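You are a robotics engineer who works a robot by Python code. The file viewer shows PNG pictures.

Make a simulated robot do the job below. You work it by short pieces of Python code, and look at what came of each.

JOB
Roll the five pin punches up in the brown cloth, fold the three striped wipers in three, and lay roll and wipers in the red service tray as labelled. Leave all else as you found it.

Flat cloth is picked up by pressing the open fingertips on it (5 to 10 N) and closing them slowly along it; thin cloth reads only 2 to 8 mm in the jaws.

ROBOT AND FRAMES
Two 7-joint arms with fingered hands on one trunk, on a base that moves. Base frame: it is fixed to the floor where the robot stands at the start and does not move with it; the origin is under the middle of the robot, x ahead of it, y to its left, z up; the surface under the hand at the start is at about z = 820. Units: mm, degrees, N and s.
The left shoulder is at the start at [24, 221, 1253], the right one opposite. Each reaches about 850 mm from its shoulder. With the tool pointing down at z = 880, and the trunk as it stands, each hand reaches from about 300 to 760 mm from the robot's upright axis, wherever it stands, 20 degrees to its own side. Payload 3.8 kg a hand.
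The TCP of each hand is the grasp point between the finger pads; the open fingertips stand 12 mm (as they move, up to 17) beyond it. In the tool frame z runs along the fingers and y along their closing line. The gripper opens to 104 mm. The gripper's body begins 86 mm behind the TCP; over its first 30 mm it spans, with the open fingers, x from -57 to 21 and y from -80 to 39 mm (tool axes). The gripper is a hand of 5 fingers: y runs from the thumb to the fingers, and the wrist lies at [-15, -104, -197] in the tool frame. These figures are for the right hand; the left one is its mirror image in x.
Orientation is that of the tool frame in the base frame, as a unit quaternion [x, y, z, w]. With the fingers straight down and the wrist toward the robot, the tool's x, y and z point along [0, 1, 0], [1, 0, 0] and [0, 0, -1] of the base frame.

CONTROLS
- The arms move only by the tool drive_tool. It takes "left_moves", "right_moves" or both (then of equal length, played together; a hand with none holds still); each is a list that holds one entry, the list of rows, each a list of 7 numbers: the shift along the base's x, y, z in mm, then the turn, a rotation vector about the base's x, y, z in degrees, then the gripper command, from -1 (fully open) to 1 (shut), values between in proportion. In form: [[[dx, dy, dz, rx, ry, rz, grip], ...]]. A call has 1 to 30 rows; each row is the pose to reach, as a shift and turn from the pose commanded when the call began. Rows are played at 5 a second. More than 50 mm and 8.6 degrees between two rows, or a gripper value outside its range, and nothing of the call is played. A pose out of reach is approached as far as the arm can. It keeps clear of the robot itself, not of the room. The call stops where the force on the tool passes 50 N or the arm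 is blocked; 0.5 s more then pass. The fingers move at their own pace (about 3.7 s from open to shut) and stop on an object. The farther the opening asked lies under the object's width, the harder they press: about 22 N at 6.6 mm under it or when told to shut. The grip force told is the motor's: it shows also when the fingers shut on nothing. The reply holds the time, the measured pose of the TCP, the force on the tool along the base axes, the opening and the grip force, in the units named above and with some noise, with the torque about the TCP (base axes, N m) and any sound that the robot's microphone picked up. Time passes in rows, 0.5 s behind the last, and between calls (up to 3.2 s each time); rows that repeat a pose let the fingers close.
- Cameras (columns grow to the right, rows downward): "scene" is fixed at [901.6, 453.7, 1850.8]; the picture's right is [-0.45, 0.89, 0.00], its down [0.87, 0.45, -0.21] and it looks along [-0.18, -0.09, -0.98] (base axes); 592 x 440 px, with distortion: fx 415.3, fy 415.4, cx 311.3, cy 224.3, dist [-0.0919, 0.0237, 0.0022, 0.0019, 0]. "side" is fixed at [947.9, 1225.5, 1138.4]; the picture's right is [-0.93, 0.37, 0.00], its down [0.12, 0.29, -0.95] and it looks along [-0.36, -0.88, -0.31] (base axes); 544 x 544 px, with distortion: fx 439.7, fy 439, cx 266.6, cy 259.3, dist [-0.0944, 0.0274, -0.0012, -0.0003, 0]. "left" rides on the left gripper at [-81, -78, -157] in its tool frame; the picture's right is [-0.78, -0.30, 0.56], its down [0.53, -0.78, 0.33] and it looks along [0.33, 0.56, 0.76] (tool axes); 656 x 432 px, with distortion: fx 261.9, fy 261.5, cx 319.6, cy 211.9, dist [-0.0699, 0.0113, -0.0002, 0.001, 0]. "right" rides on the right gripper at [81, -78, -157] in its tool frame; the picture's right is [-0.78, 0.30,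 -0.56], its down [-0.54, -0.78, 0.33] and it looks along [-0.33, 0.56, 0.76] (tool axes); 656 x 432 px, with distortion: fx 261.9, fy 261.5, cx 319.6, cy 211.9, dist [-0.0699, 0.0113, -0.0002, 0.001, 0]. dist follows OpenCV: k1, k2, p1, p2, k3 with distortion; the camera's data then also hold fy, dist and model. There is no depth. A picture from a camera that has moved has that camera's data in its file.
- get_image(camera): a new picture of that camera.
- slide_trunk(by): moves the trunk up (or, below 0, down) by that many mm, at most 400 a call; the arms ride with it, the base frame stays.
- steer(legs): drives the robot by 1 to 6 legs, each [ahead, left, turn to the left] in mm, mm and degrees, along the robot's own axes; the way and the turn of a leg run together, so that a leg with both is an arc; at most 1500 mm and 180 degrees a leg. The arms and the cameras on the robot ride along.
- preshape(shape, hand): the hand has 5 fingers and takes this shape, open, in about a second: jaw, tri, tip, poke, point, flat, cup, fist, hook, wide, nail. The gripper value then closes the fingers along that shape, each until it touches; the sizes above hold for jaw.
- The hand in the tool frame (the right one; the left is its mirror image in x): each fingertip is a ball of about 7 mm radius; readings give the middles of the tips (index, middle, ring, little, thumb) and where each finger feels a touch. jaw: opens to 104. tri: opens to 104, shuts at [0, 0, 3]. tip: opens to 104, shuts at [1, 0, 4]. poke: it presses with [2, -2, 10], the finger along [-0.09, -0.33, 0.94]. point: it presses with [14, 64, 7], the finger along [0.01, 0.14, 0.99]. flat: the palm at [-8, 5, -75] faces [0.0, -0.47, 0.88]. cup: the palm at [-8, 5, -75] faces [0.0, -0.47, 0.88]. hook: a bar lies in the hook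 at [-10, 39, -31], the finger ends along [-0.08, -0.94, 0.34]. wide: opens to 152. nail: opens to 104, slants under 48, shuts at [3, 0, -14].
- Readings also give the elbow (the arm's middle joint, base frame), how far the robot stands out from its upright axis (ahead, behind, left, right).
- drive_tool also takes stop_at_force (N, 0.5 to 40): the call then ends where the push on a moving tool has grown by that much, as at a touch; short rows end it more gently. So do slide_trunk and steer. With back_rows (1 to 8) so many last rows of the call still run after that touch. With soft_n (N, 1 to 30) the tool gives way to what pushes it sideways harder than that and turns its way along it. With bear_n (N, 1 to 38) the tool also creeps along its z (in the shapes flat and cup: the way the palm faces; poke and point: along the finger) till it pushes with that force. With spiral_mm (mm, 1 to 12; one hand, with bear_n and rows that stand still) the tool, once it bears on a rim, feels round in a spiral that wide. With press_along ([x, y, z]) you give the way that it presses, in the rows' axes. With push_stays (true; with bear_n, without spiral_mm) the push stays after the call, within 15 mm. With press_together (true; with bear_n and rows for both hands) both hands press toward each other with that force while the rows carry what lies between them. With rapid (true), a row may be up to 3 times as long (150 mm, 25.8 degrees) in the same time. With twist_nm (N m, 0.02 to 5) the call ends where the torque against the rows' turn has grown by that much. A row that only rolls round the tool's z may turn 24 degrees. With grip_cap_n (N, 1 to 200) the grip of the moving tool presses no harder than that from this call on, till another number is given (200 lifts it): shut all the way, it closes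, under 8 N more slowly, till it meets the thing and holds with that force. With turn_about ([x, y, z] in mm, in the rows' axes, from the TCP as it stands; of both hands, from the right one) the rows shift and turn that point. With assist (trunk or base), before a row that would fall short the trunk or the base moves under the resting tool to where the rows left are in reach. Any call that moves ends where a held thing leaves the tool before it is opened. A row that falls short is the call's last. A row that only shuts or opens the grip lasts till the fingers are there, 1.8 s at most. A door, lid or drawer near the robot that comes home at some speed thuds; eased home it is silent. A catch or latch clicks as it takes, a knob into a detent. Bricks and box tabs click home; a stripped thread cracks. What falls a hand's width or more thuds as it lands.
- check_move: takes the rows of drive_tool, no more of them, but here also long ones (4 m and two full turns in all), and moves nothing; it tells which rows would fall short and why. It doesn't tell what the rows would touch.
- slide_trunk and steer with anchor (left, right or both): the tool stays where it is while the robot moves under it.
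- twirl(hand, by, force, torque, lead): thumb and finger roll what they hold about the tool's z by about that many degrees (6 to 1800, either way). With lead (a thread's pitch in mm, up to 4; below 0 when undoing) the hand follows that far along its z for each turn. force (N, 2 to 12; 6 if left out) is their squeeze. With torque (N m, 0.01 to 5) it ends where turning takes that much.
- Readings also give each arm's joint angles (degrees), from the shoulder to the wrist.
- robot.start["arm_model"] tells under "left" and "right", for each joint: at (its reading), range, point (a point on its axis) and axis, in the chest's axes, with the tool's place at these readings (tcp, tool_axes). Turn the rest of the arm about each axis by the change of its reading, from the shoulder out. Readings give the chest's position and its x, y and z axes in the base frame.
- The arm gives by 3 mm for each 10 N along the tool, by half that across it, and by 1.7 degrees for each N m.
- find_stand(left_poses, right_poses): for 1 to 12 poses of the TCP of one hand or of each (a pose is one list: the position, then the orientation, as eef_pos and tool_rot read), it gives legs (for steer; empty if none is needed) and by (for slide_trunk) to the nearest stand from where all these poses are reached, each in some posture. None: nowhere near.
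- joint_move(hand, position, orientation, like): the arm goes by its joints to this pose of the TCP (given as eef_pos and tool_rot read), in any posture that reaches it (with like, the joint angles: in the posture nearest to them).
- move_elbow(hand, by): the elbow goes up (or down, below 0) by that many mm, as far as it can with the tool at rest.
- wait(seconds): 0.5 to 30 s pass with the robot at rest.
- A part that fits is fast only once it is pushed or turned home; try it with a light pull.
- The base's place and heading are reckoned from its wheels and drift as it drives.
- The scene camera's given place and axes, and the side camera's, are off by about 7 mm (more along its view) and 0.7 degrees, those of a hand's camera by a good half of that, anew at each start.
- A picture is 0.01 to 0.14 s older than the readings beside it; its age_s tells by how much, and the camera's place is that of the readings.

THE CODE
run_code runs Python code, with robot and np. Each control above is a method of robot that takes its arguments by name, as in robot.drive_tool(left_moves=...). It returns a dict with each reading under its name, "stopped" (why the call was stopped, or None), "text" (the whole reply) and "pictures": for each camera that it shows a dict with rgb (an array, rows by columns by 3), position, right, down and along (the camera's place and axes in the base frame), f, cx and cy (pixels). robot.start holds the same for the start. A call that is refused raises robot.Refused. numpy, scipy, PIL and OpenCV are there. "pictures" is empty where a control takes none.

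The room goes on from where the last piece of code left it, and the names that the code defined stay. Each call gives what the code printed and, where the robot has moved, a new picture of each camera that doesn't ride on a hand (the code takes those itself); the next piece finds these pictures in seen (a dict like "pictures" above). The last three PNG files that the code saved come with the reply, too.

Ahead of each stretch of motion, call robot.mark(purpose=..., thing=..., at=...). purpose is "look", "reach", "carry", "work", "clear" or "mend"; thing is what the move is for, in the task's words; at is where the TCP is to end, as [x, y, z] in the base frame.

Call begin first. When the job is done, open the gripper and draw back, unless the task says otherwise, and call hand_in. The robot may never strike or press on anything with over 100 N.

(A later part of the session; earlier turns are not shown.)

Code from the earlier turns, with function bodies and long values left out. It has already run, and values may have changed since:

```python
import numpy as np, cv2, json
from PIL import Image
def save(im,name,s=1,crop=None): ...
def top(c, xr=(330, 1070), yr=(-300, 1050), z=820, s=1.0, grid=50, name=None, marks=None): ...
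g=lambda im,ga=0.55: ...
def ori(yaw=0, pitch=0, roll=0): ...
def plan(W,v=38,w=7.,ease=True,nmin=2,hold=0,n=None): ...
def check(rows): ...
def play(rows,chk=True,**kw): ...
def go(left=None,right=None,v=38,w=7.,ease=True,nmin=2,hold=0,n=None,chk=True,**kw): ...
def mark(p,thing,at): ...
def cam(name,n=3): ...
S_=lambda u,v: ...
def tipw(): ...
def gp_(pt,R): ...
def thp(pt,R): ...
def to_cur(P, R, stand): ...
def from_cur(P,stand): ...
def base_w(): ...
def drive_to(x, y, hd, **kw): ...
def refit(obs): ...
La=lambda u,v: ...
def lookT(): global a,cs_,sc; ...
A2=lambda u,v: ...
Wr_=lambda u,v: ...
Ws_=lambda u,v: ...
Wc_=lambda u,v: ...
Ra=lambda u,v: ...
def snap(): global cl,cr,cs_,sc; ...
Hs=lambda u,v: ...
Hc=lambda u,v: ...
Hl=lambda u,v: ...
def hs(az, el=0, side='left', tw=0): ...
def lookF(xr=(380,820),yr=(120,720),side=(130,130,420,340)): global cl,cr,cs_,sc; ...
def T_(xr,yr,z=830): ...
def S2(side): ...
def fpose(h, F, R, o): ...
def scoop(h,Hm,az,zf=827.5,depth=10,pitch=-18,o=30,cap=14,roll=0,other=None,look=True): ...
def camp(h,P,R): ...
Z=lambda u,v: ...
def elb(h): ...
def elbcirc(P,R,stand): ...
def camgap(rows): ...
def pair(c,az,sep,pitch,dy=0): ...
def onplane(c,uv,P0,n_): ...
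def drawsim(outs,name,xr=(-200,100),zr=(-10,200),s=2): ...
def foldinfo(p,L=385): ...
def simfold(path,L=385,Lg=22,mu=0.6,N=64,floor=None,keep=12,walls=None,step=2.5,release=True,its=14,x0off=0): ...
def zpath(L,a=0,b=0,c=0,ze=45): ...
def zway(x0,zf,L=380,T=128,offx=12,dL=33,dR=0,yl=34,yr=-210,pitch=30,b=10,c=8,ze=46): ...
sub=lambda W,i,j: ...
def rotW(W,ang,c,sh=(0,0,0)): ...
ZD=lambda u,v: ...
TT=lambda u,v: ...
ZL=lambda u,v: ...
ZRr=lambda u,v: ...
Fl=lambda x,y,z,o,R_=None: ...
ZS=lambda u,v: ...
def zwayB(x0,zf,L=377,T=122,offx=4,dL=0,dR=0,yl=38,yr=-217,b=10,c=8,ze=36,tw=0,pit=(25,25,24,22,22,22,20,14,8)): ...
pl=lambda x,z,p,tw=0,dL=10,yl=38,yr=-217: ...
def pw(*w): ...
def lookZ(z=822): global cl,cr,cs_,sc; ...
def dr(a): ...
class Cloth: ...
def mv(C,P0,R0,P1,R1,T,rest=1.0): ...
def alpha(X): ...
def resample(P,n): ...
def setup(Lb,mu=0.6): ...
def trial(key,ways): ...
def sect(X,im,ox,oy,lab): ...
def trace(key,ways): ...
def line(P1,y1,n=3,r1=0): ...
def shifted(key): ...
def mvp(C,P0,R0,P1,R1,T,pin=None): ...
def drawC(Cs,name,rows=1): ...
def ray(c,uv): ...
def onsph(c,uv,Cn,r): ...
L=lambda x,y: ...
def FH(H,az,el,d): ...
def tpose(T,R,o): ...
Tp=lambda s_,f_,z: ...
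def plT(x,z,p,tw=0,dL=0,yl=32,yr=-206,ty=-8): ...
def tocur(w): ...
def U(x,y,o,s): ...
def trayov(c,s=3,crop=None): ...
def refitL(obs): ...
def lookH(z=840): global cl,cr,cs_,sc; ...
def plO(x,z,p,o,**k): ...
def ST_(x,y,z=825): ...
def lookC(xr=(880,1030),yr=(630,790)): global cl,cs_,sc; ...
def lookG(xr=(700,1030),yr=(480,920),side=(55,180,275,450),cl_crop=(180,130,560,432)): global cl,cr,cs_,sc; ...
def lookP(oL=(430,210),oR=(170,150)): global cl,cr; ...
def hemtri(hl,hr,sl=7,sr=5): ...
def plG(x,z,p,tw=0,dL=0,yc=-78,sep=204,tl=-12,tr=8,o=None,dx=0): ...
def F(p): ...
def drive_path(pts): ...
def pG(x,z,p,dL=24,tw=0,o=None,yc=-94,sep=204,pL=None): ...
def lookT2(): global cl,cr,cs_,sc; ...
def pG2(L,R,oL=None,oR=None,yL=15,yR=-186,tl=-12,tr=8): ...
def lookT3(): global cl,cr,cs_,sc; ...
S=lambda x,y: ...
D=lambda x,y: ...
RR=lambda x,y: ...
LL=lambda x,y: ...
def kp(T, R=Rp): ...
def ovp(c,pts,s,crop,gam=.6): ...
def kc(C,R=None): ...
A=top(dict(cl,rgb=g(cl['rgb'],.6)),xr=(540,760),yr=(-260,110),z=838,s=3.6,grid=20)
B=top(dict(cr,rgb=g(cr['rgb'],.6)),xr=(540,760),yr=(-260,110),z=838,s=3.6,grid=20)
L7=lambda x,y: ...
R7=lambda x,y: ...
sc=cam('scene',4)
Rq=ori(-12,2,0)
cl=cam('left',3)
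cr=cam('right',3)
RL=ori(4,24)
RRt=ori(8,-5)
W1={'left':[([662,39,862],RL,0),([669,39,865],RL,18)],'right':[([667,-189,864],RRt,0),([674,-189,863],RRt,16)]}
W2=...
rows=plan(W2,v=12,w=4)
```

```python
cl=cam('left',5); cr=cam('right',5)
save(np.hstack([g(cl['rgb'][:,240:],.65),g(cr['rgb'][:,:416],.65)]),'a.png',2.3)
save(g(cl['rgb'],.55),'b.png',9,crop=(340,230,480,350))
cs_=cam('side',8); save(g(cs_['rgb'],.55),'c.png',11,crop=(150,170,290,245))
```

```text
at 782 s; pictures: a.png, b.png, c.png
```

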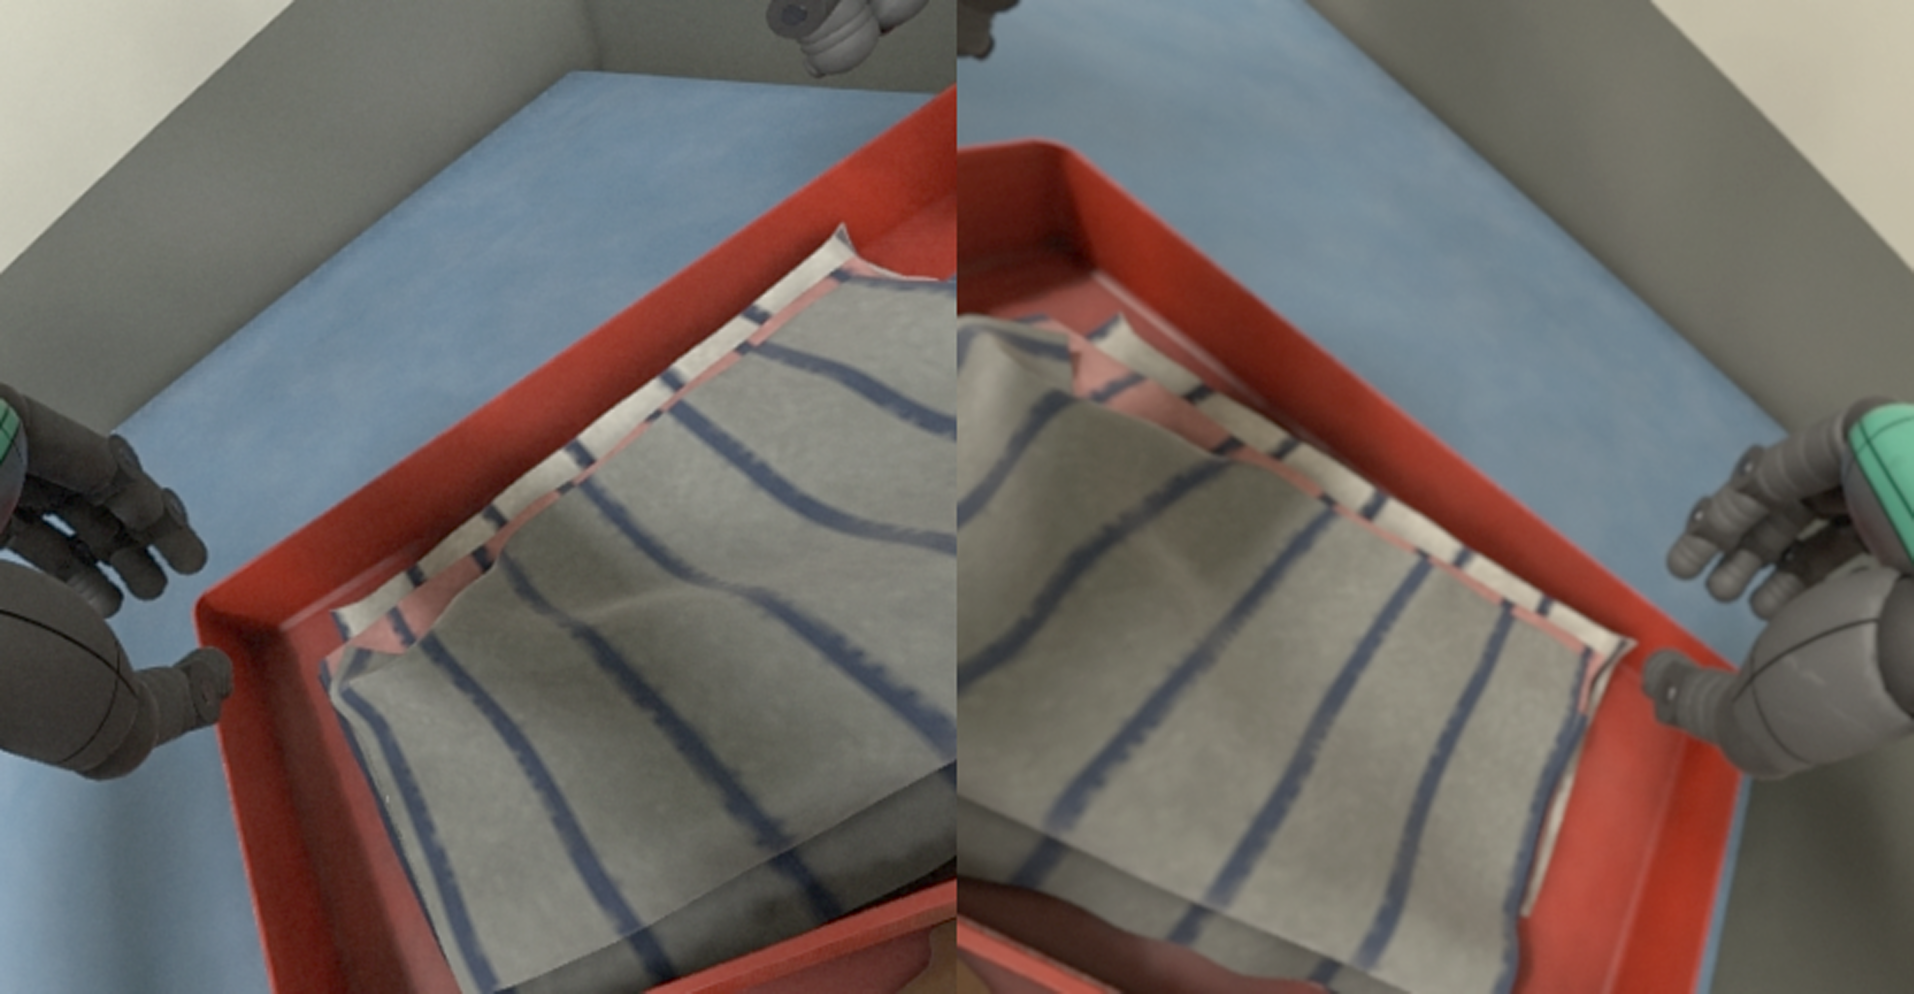

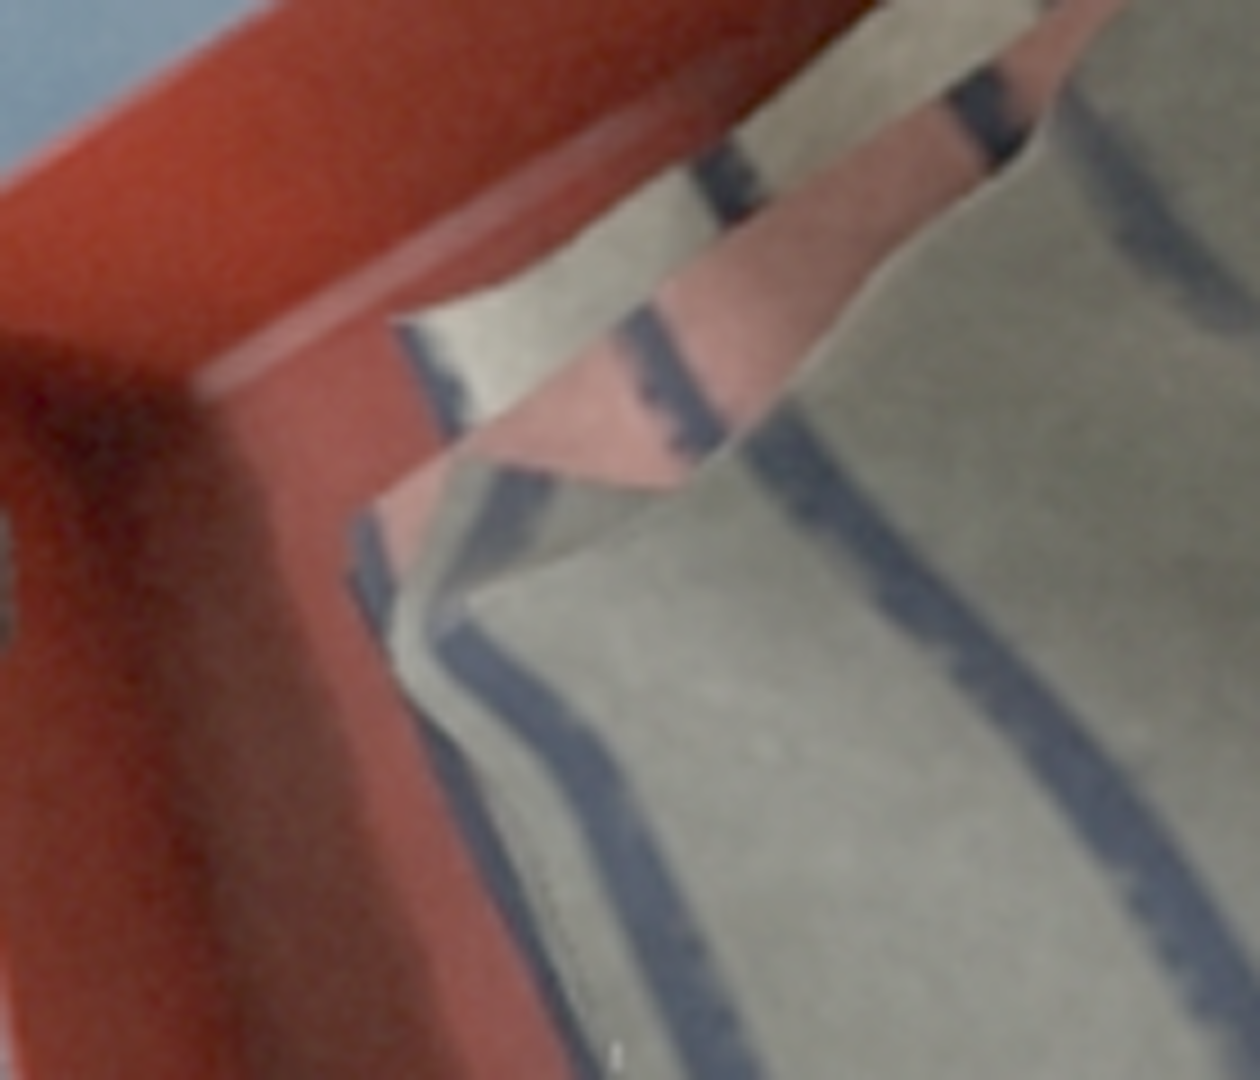

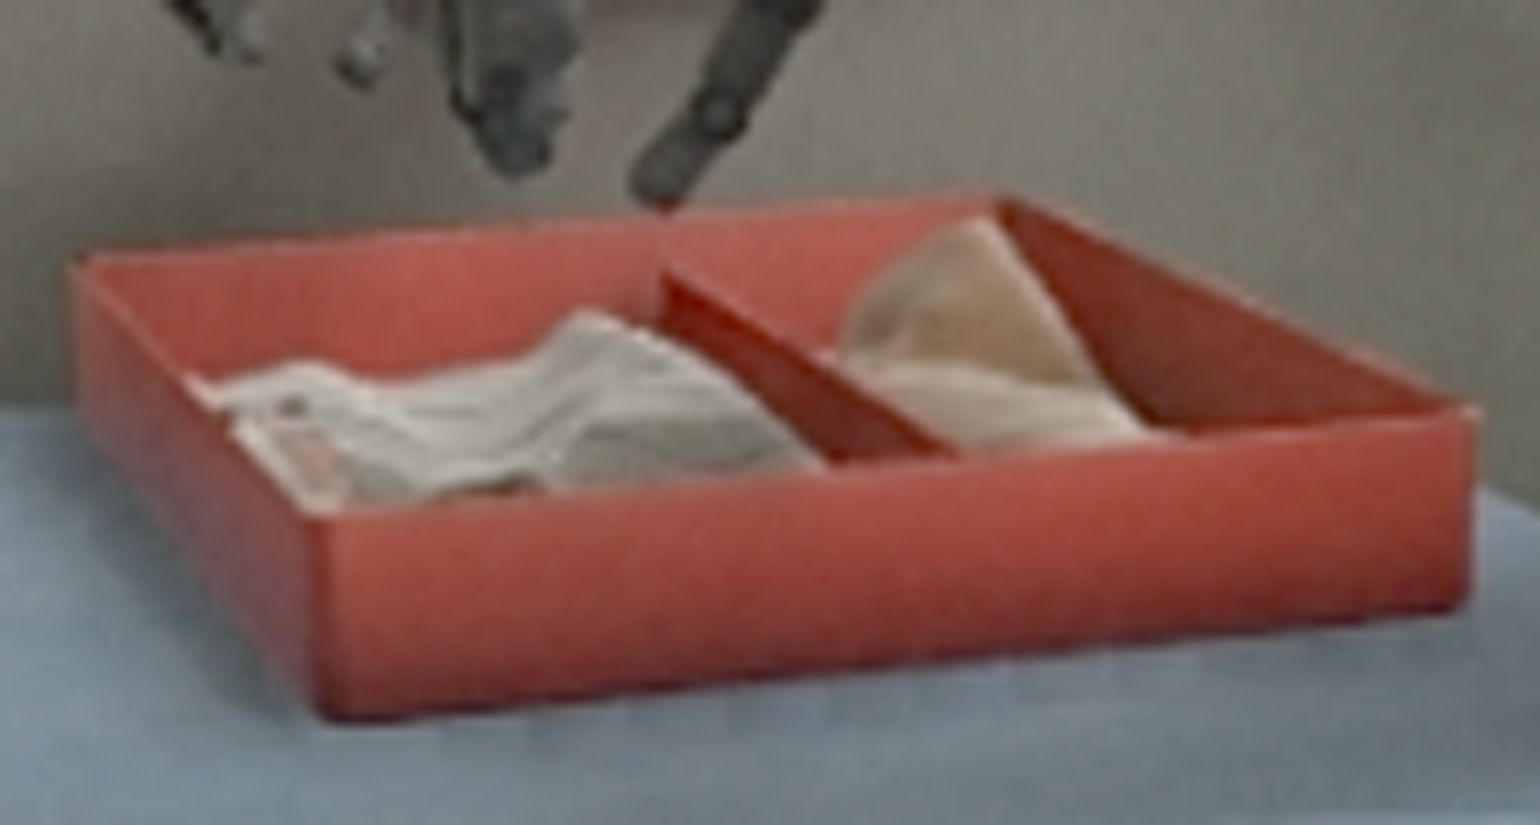

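```python
mark('clear','red service tray',[520,140,1070])
W2={'left':[([625,80,1000],ori(-12,16),60),([520,140,1070],ori(-22,10),104)],
    'right':[([640,-192,1000],ori(6,14),60),([500,-190,1070],ori(2,10),104)]}
rows=plan(W2,v=20,w=4,hold=3); print(camgap(rows)); play(rows)
cl=cam('left',4); cr=cam('right',4); sc=cam('scene',6); cs_=cam('side',4)
save(np.vstack([g(cl['rgb'],.7),g(cr['rgb'],.7)]),'a.png',2)
save(g(sc['rgb'],.7),'b.png',6,crop=(75,20,285,205))
A=top(dict(cl,rgb=g(cl['rgb'],.65)),xr=(420,760),yr=(-290,110),z=840,s=2.4,grid=20)
B=top(dict(cr,rgb=g(cr['rgb'],.65)),xr=(420,760),yr=(-290,110),z=840,s=2.4,grid=20)
Image.fromarray(np.hstack([A,B])).save('c.png')
```

```text
(array([119., 128., 138., 148., 157., 165., 173., 181., 189., 197., 206., 214., 217., 217., 217., 217.]), array([251., 257., 264., 270., 277., 284., 291., 299., 306., 313., 321., 328., 331., 331., 331., 331.]))
Traceback (most recent call last):
  File "code362", line 4, in <module>
    rows=plan(W2,v=20,w=4,hold=3); print(camgap(rows)); play(rows)
                                                        ~~~~^^^^^^
  File "code14", line 54, in play
    if 'every row is in reach' not in t: raise RuntimeError(t)
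                                         ^^^^^^^^^^^^^^^^^^^^^
RuntimeError: left hand would fall short: row 9, 10, 11, 12, 13, 14, 15, 16 (row 9: joint 4 at its end (1 is at the shoulder); short by 5.0 mm and 0.0 degrees; the last pose is in reach with the trunk moved by -200.0 mm; with assist the robot looks for a place from which the rows are in reach)
at 782 s; pictures: scene, side
```

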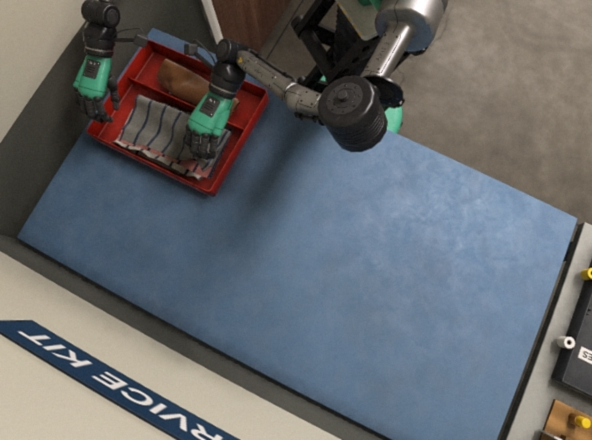

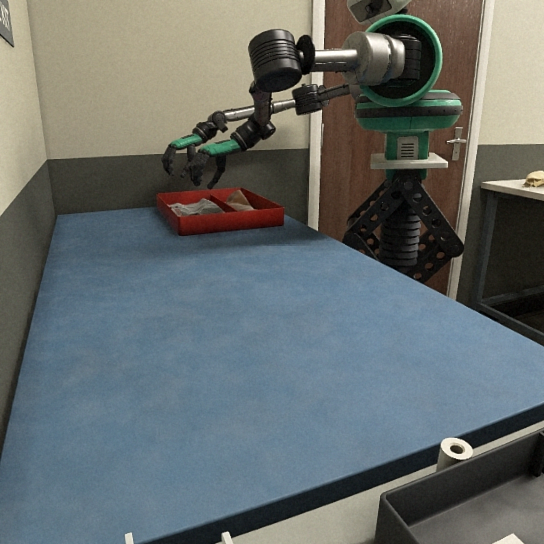

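```python
for Lp,Lo in [([600,110,1080],ori(-16,2)),([620,120,1080],ori(-16,4)),([630,100,1080],ori(-14,6))]:
    W2={'left':[([640,75,1000],ori(-9,12),60),(Lp,Lo,104)],
        'right':[([640,-192,1000],ori(6,14),60),([500,-190,1080],ori(2,8),104)]}
    rows=plan(W2,v=20,w=4,hold=3); t=check(rows); print(Lp,t[:120])
    if 'every row is in reach' in t: break
mark('clear','red service tray',Lp)
print(camgap(rows)); play(rows)
cl=cam('left',4); cr=cam('right',4); sc=cam('scene',6); cs_=cam('side',4)
save(np.vstack([g(cl['rgb'],.7),g(cr['rgb'],.7)]),'a.png',2)
save(g(sc['rgb'],.7),'b.png',6,crop=(75,20,285,205))
A=top(dict(cl,rgb=g(cl['rgb'],.65)),xr=(420,760),yr=(-290,110),z=840,s=2.4,grid=20)
B=top(dict(cr,rgb=g(cr['rgb'],.65)),xr=(420,760),yr=(-290,110),z=840,s=2.4,grid=20)
Image.fromarray(np.hstack([A,B])).save('c.png')
```

```text
[600, 110, 1080] every row is in reach
(array([117., 122., 127., 133., 138., 143., 148., 154., 160., 167., 175., 183., 192., 195., 195., 195., 195.]), array([250., 255., 260., 265., 269., 274., 279., 284., 289., 295., 301., 307., 314., 316., 316., 316., 316.]))
  > left_mean force: [-0.38, -0.34, -0.12]
  > right_mean force: [0.21, -0.56, 0.47]
  > left joints allow a turn about the tool's z of: [250.0, -90.0]
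  > right joints allow a turn about the tool's z of: [160.0, -170.0]
left W [ 599.9  110.4 1079.8] ypr [-16.    1.8  -0.1] F [-0.3, -0.2, -0.1] open 98.6 gf 0.0 q [109, 61, -101, 134, 59, -88, 93] elb [ 562.  488. 1290.]
right W [ 499.8 -189.7 1079.8] ypr [ 2.3  7.9 -0.2] F [0.5, -0.5, 0.5] open 97.2 gf 0.0 q [97, 59, -93, 112, 78, -47, 21] elb [  65. -283. 1261.]
at 795 s; pictures: scene, side, a.png, b.png, c.png
```

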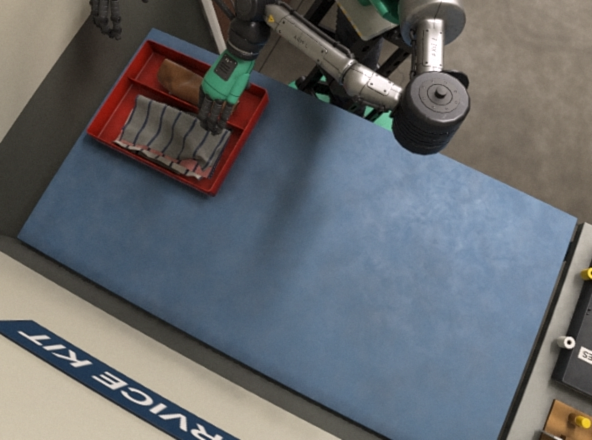

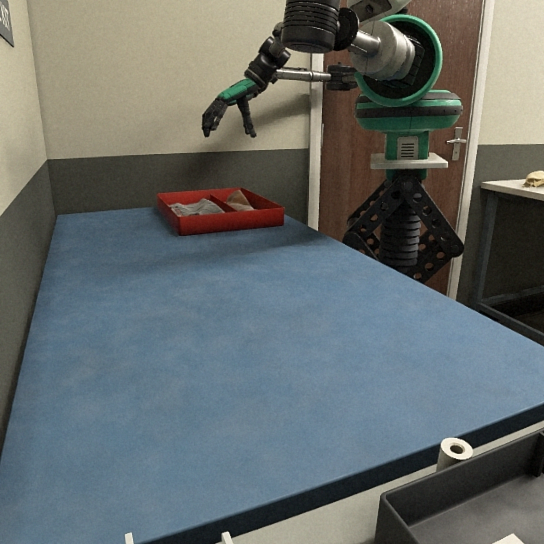

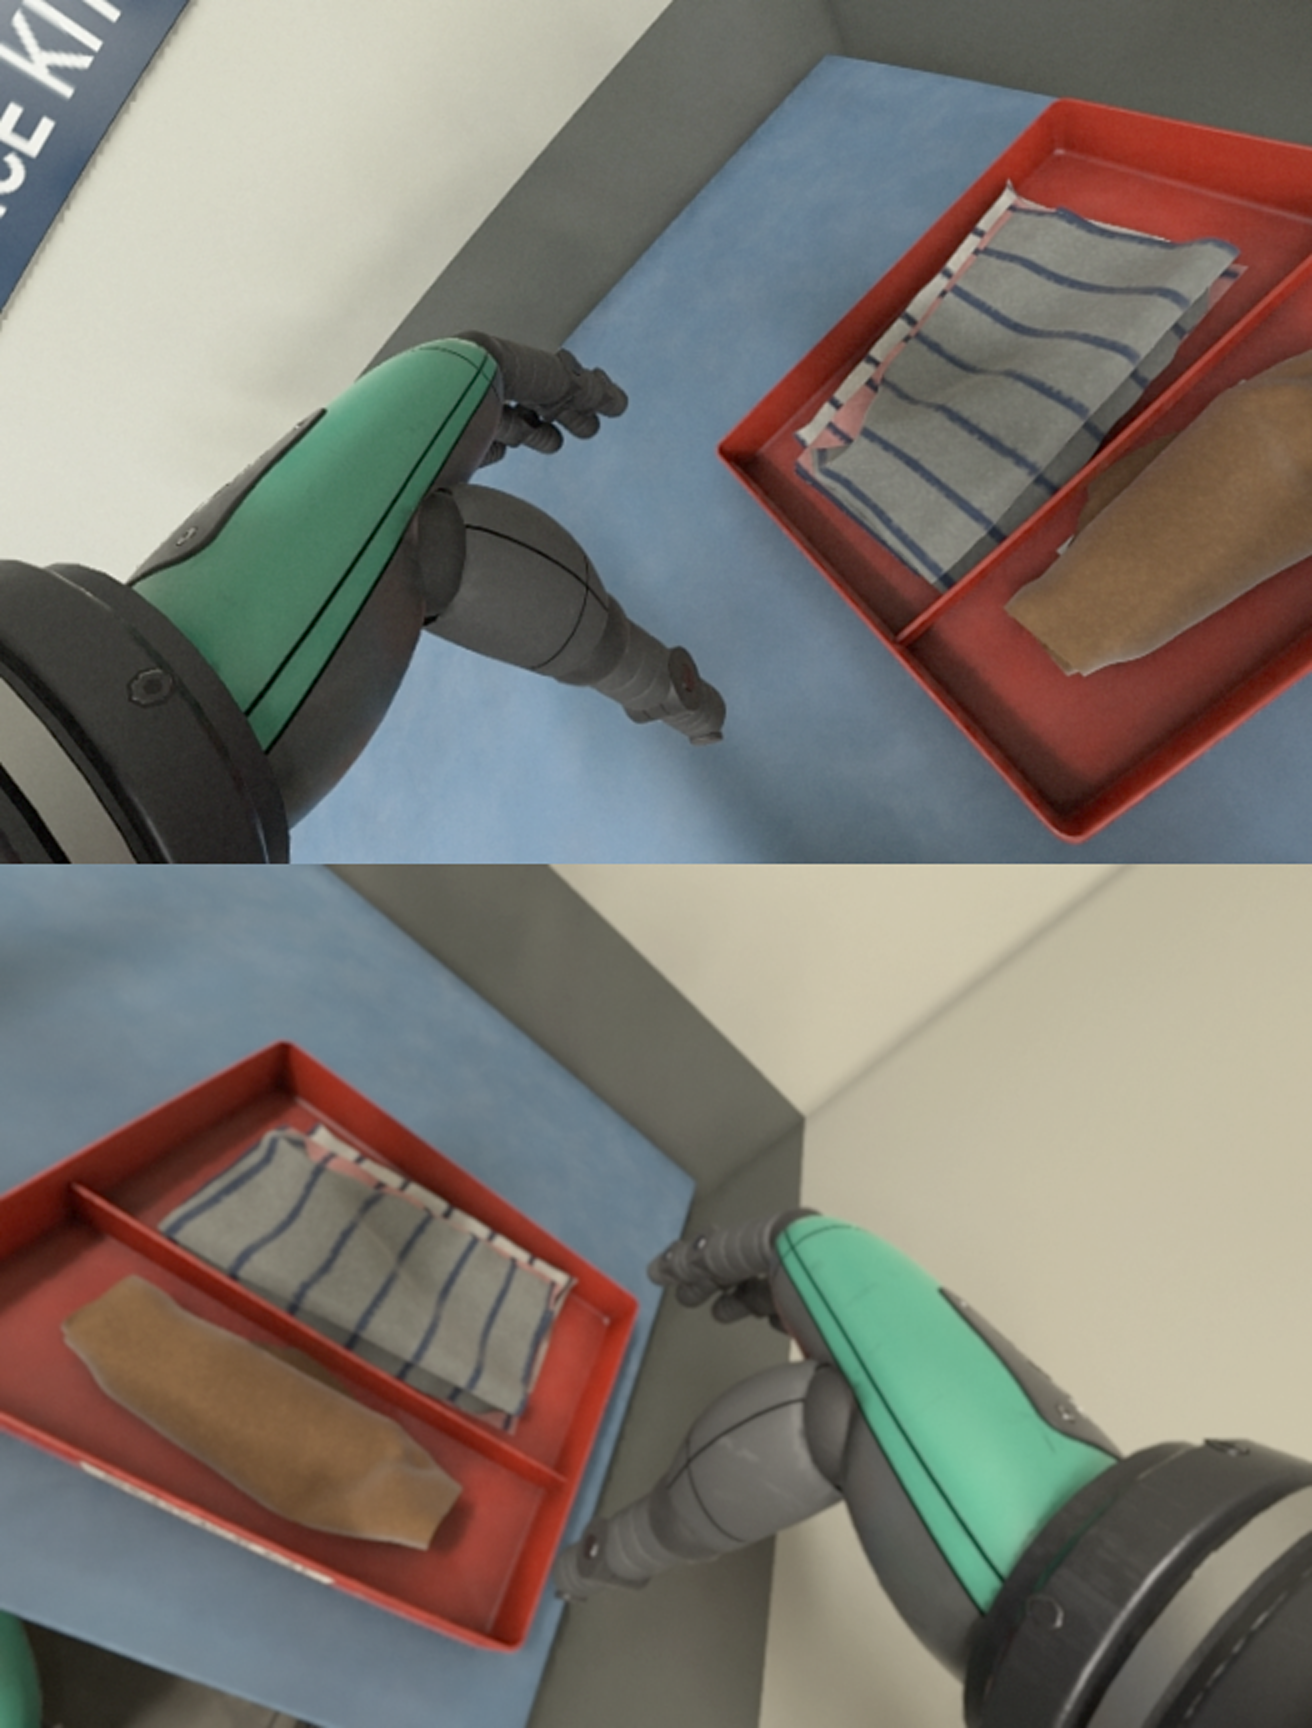

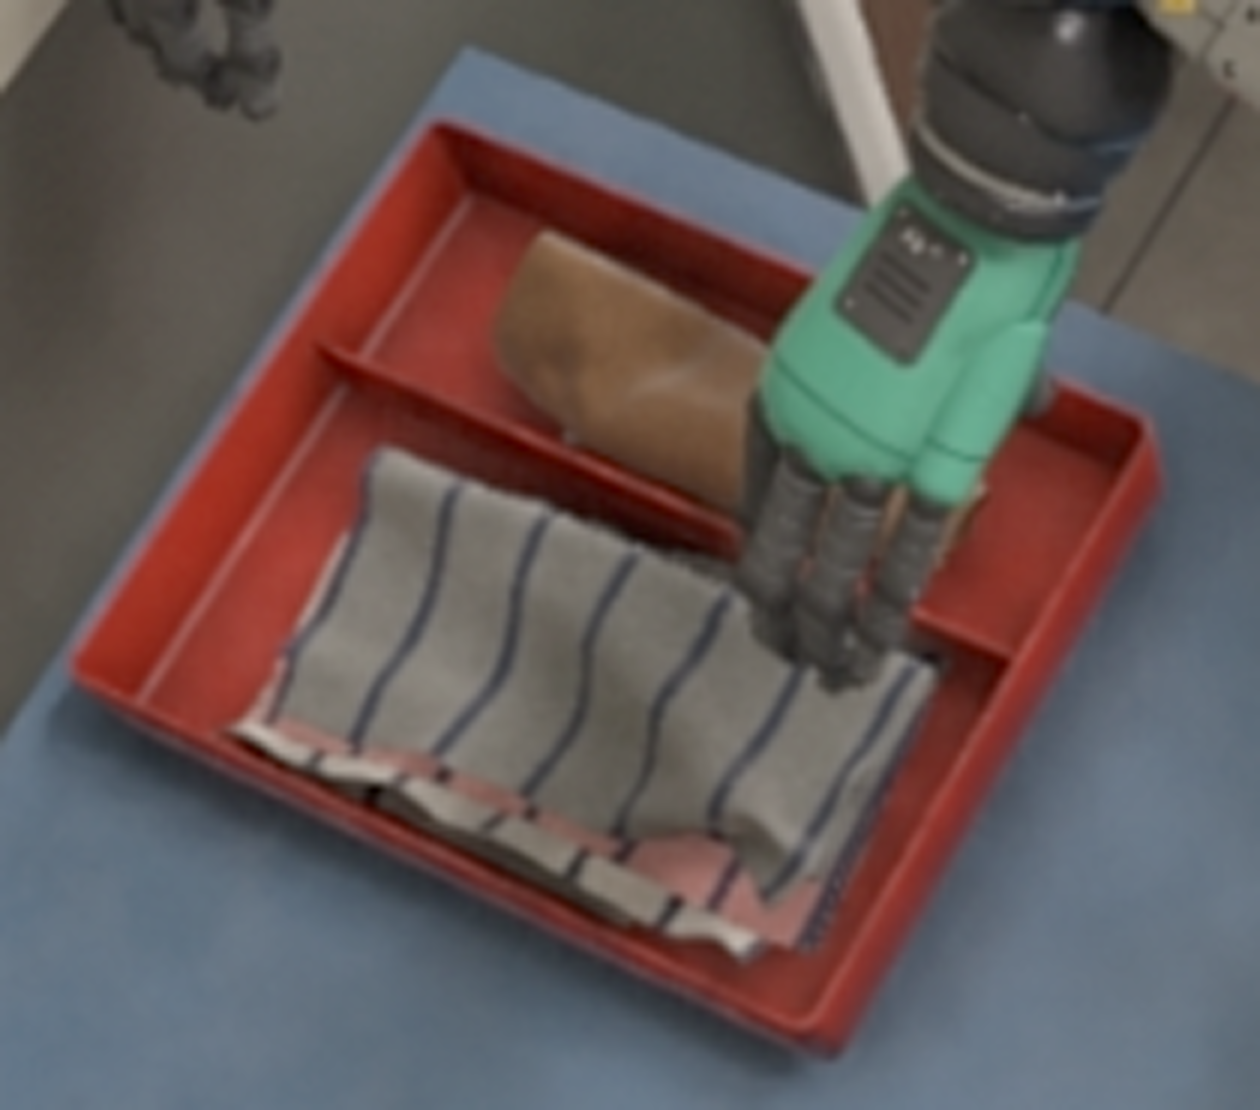

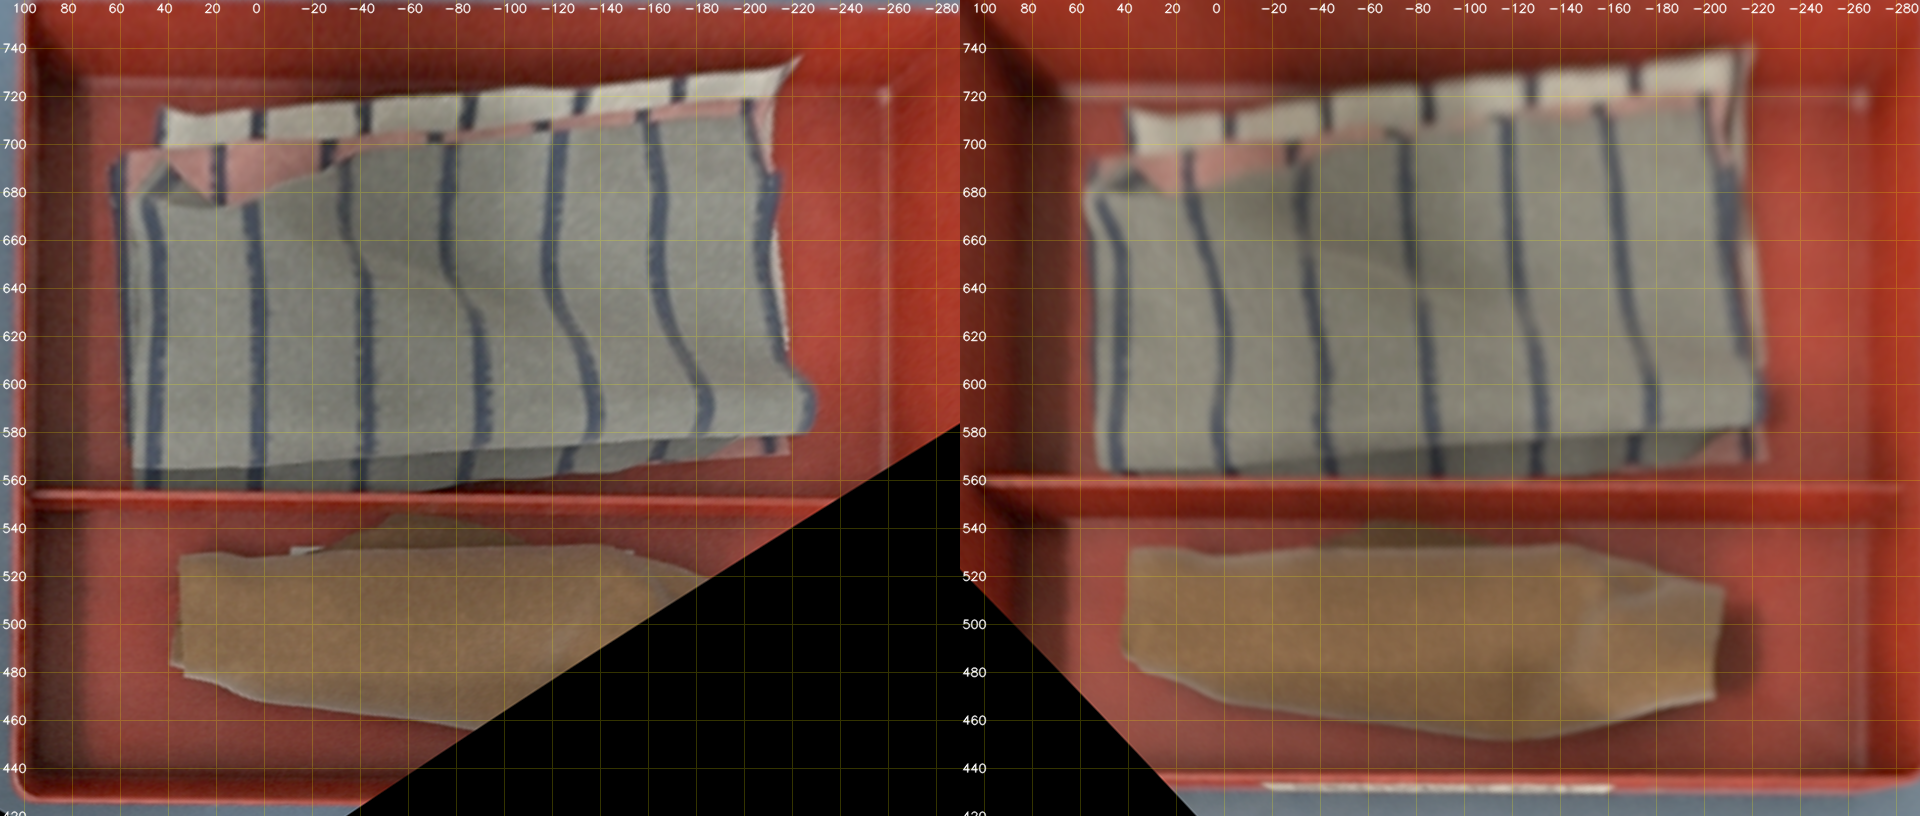

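```python
p0=robot.start['pictures']
a0=p0['scene']['rgb']; a1=robot.get_image(camera='scene')['pictures']['scene']['rgb']
b0=p0['side']['rgb']; b1=robot.get_image(camera='side')['pictures']['side']['rgb']
save(np.hstack([g(a0,.8),g(a1,.8)]),'a.png',1.6); save(np.hstack([g(b0,.8),g(b1,.8)]),'b.png',1.7)
```

```text
at 797 s; pictures: a.png, b.png
```

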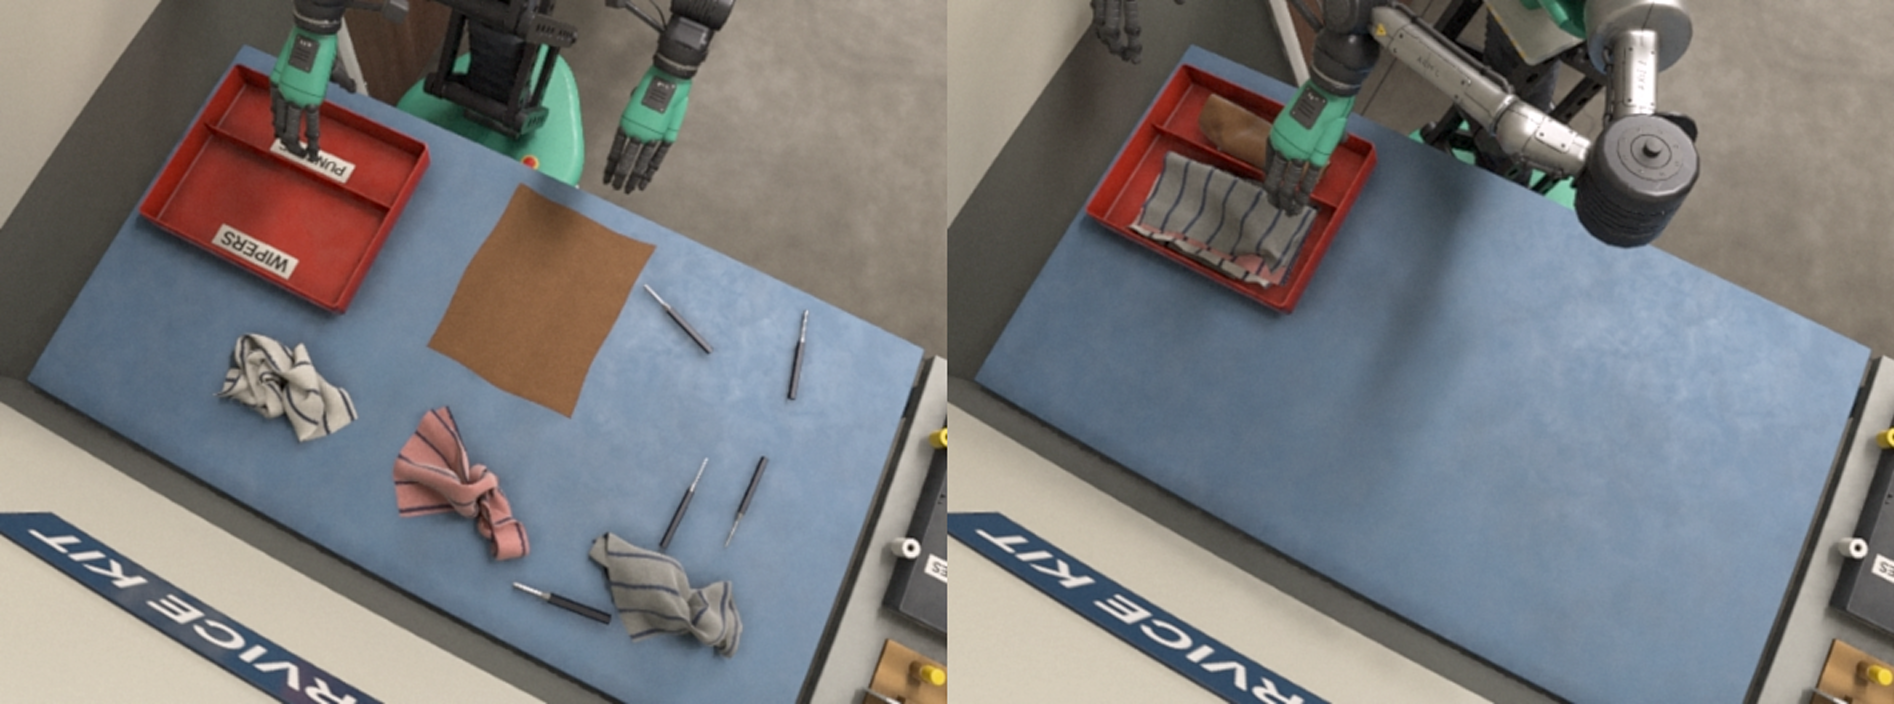

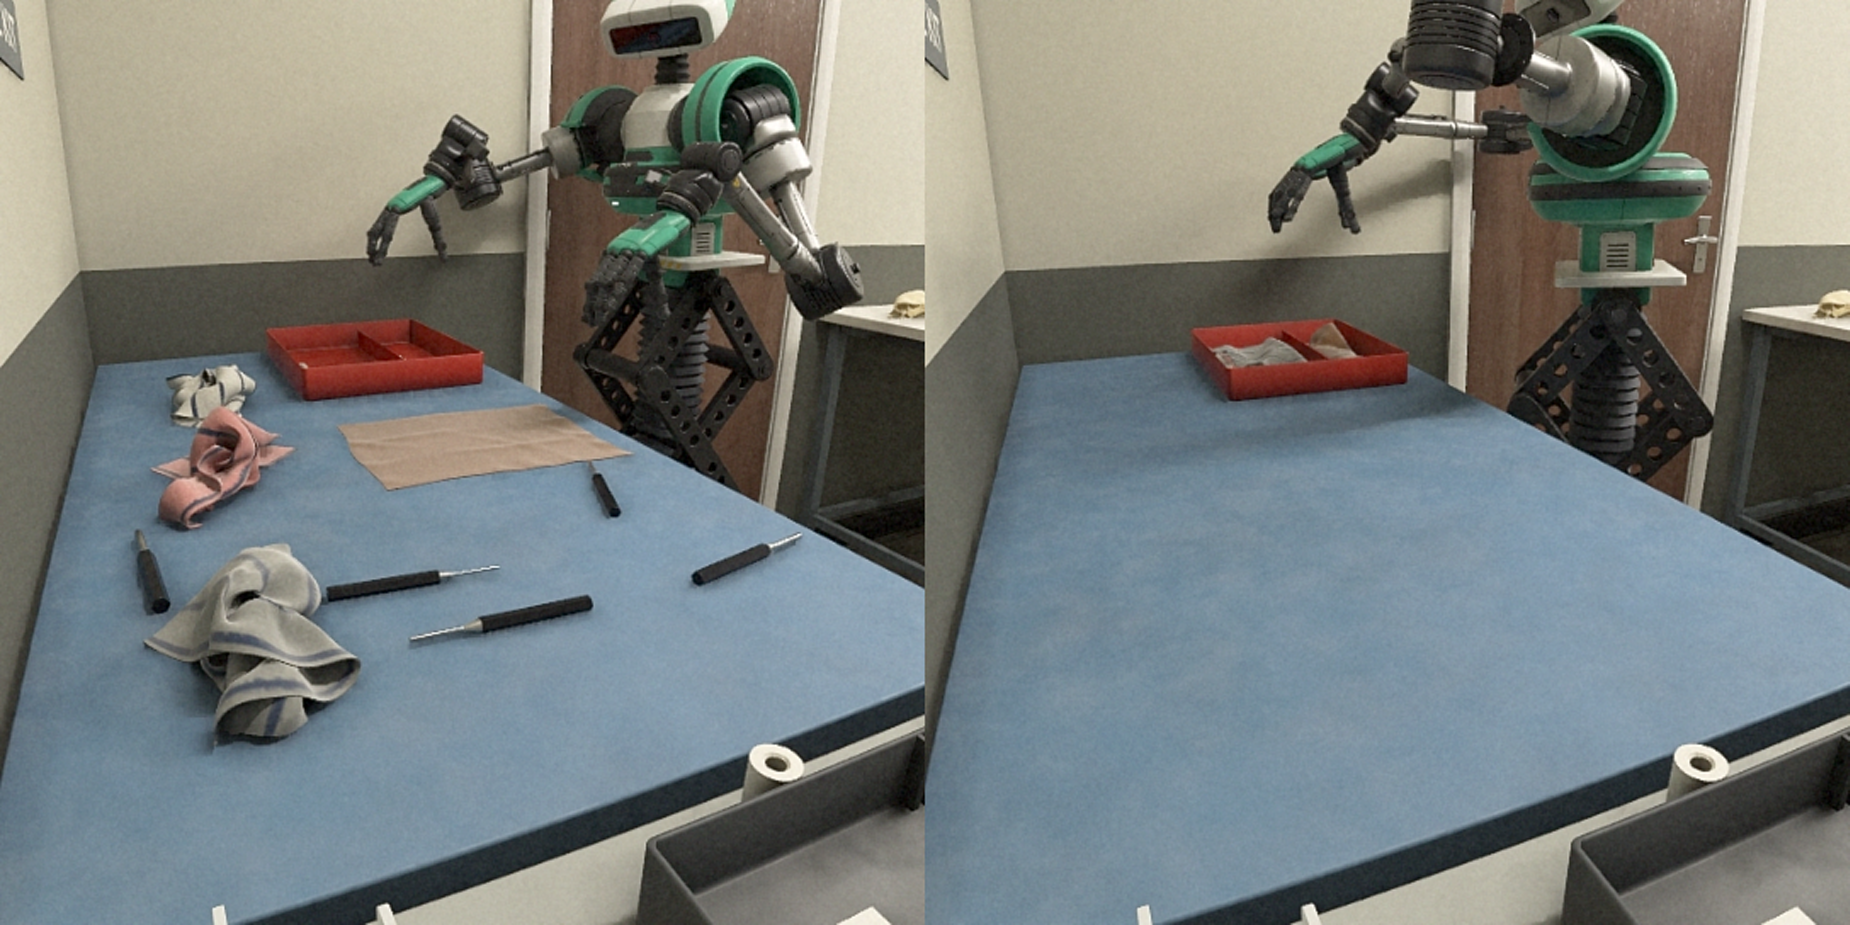

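Request:
hand_in()

```text
Handed in.
```

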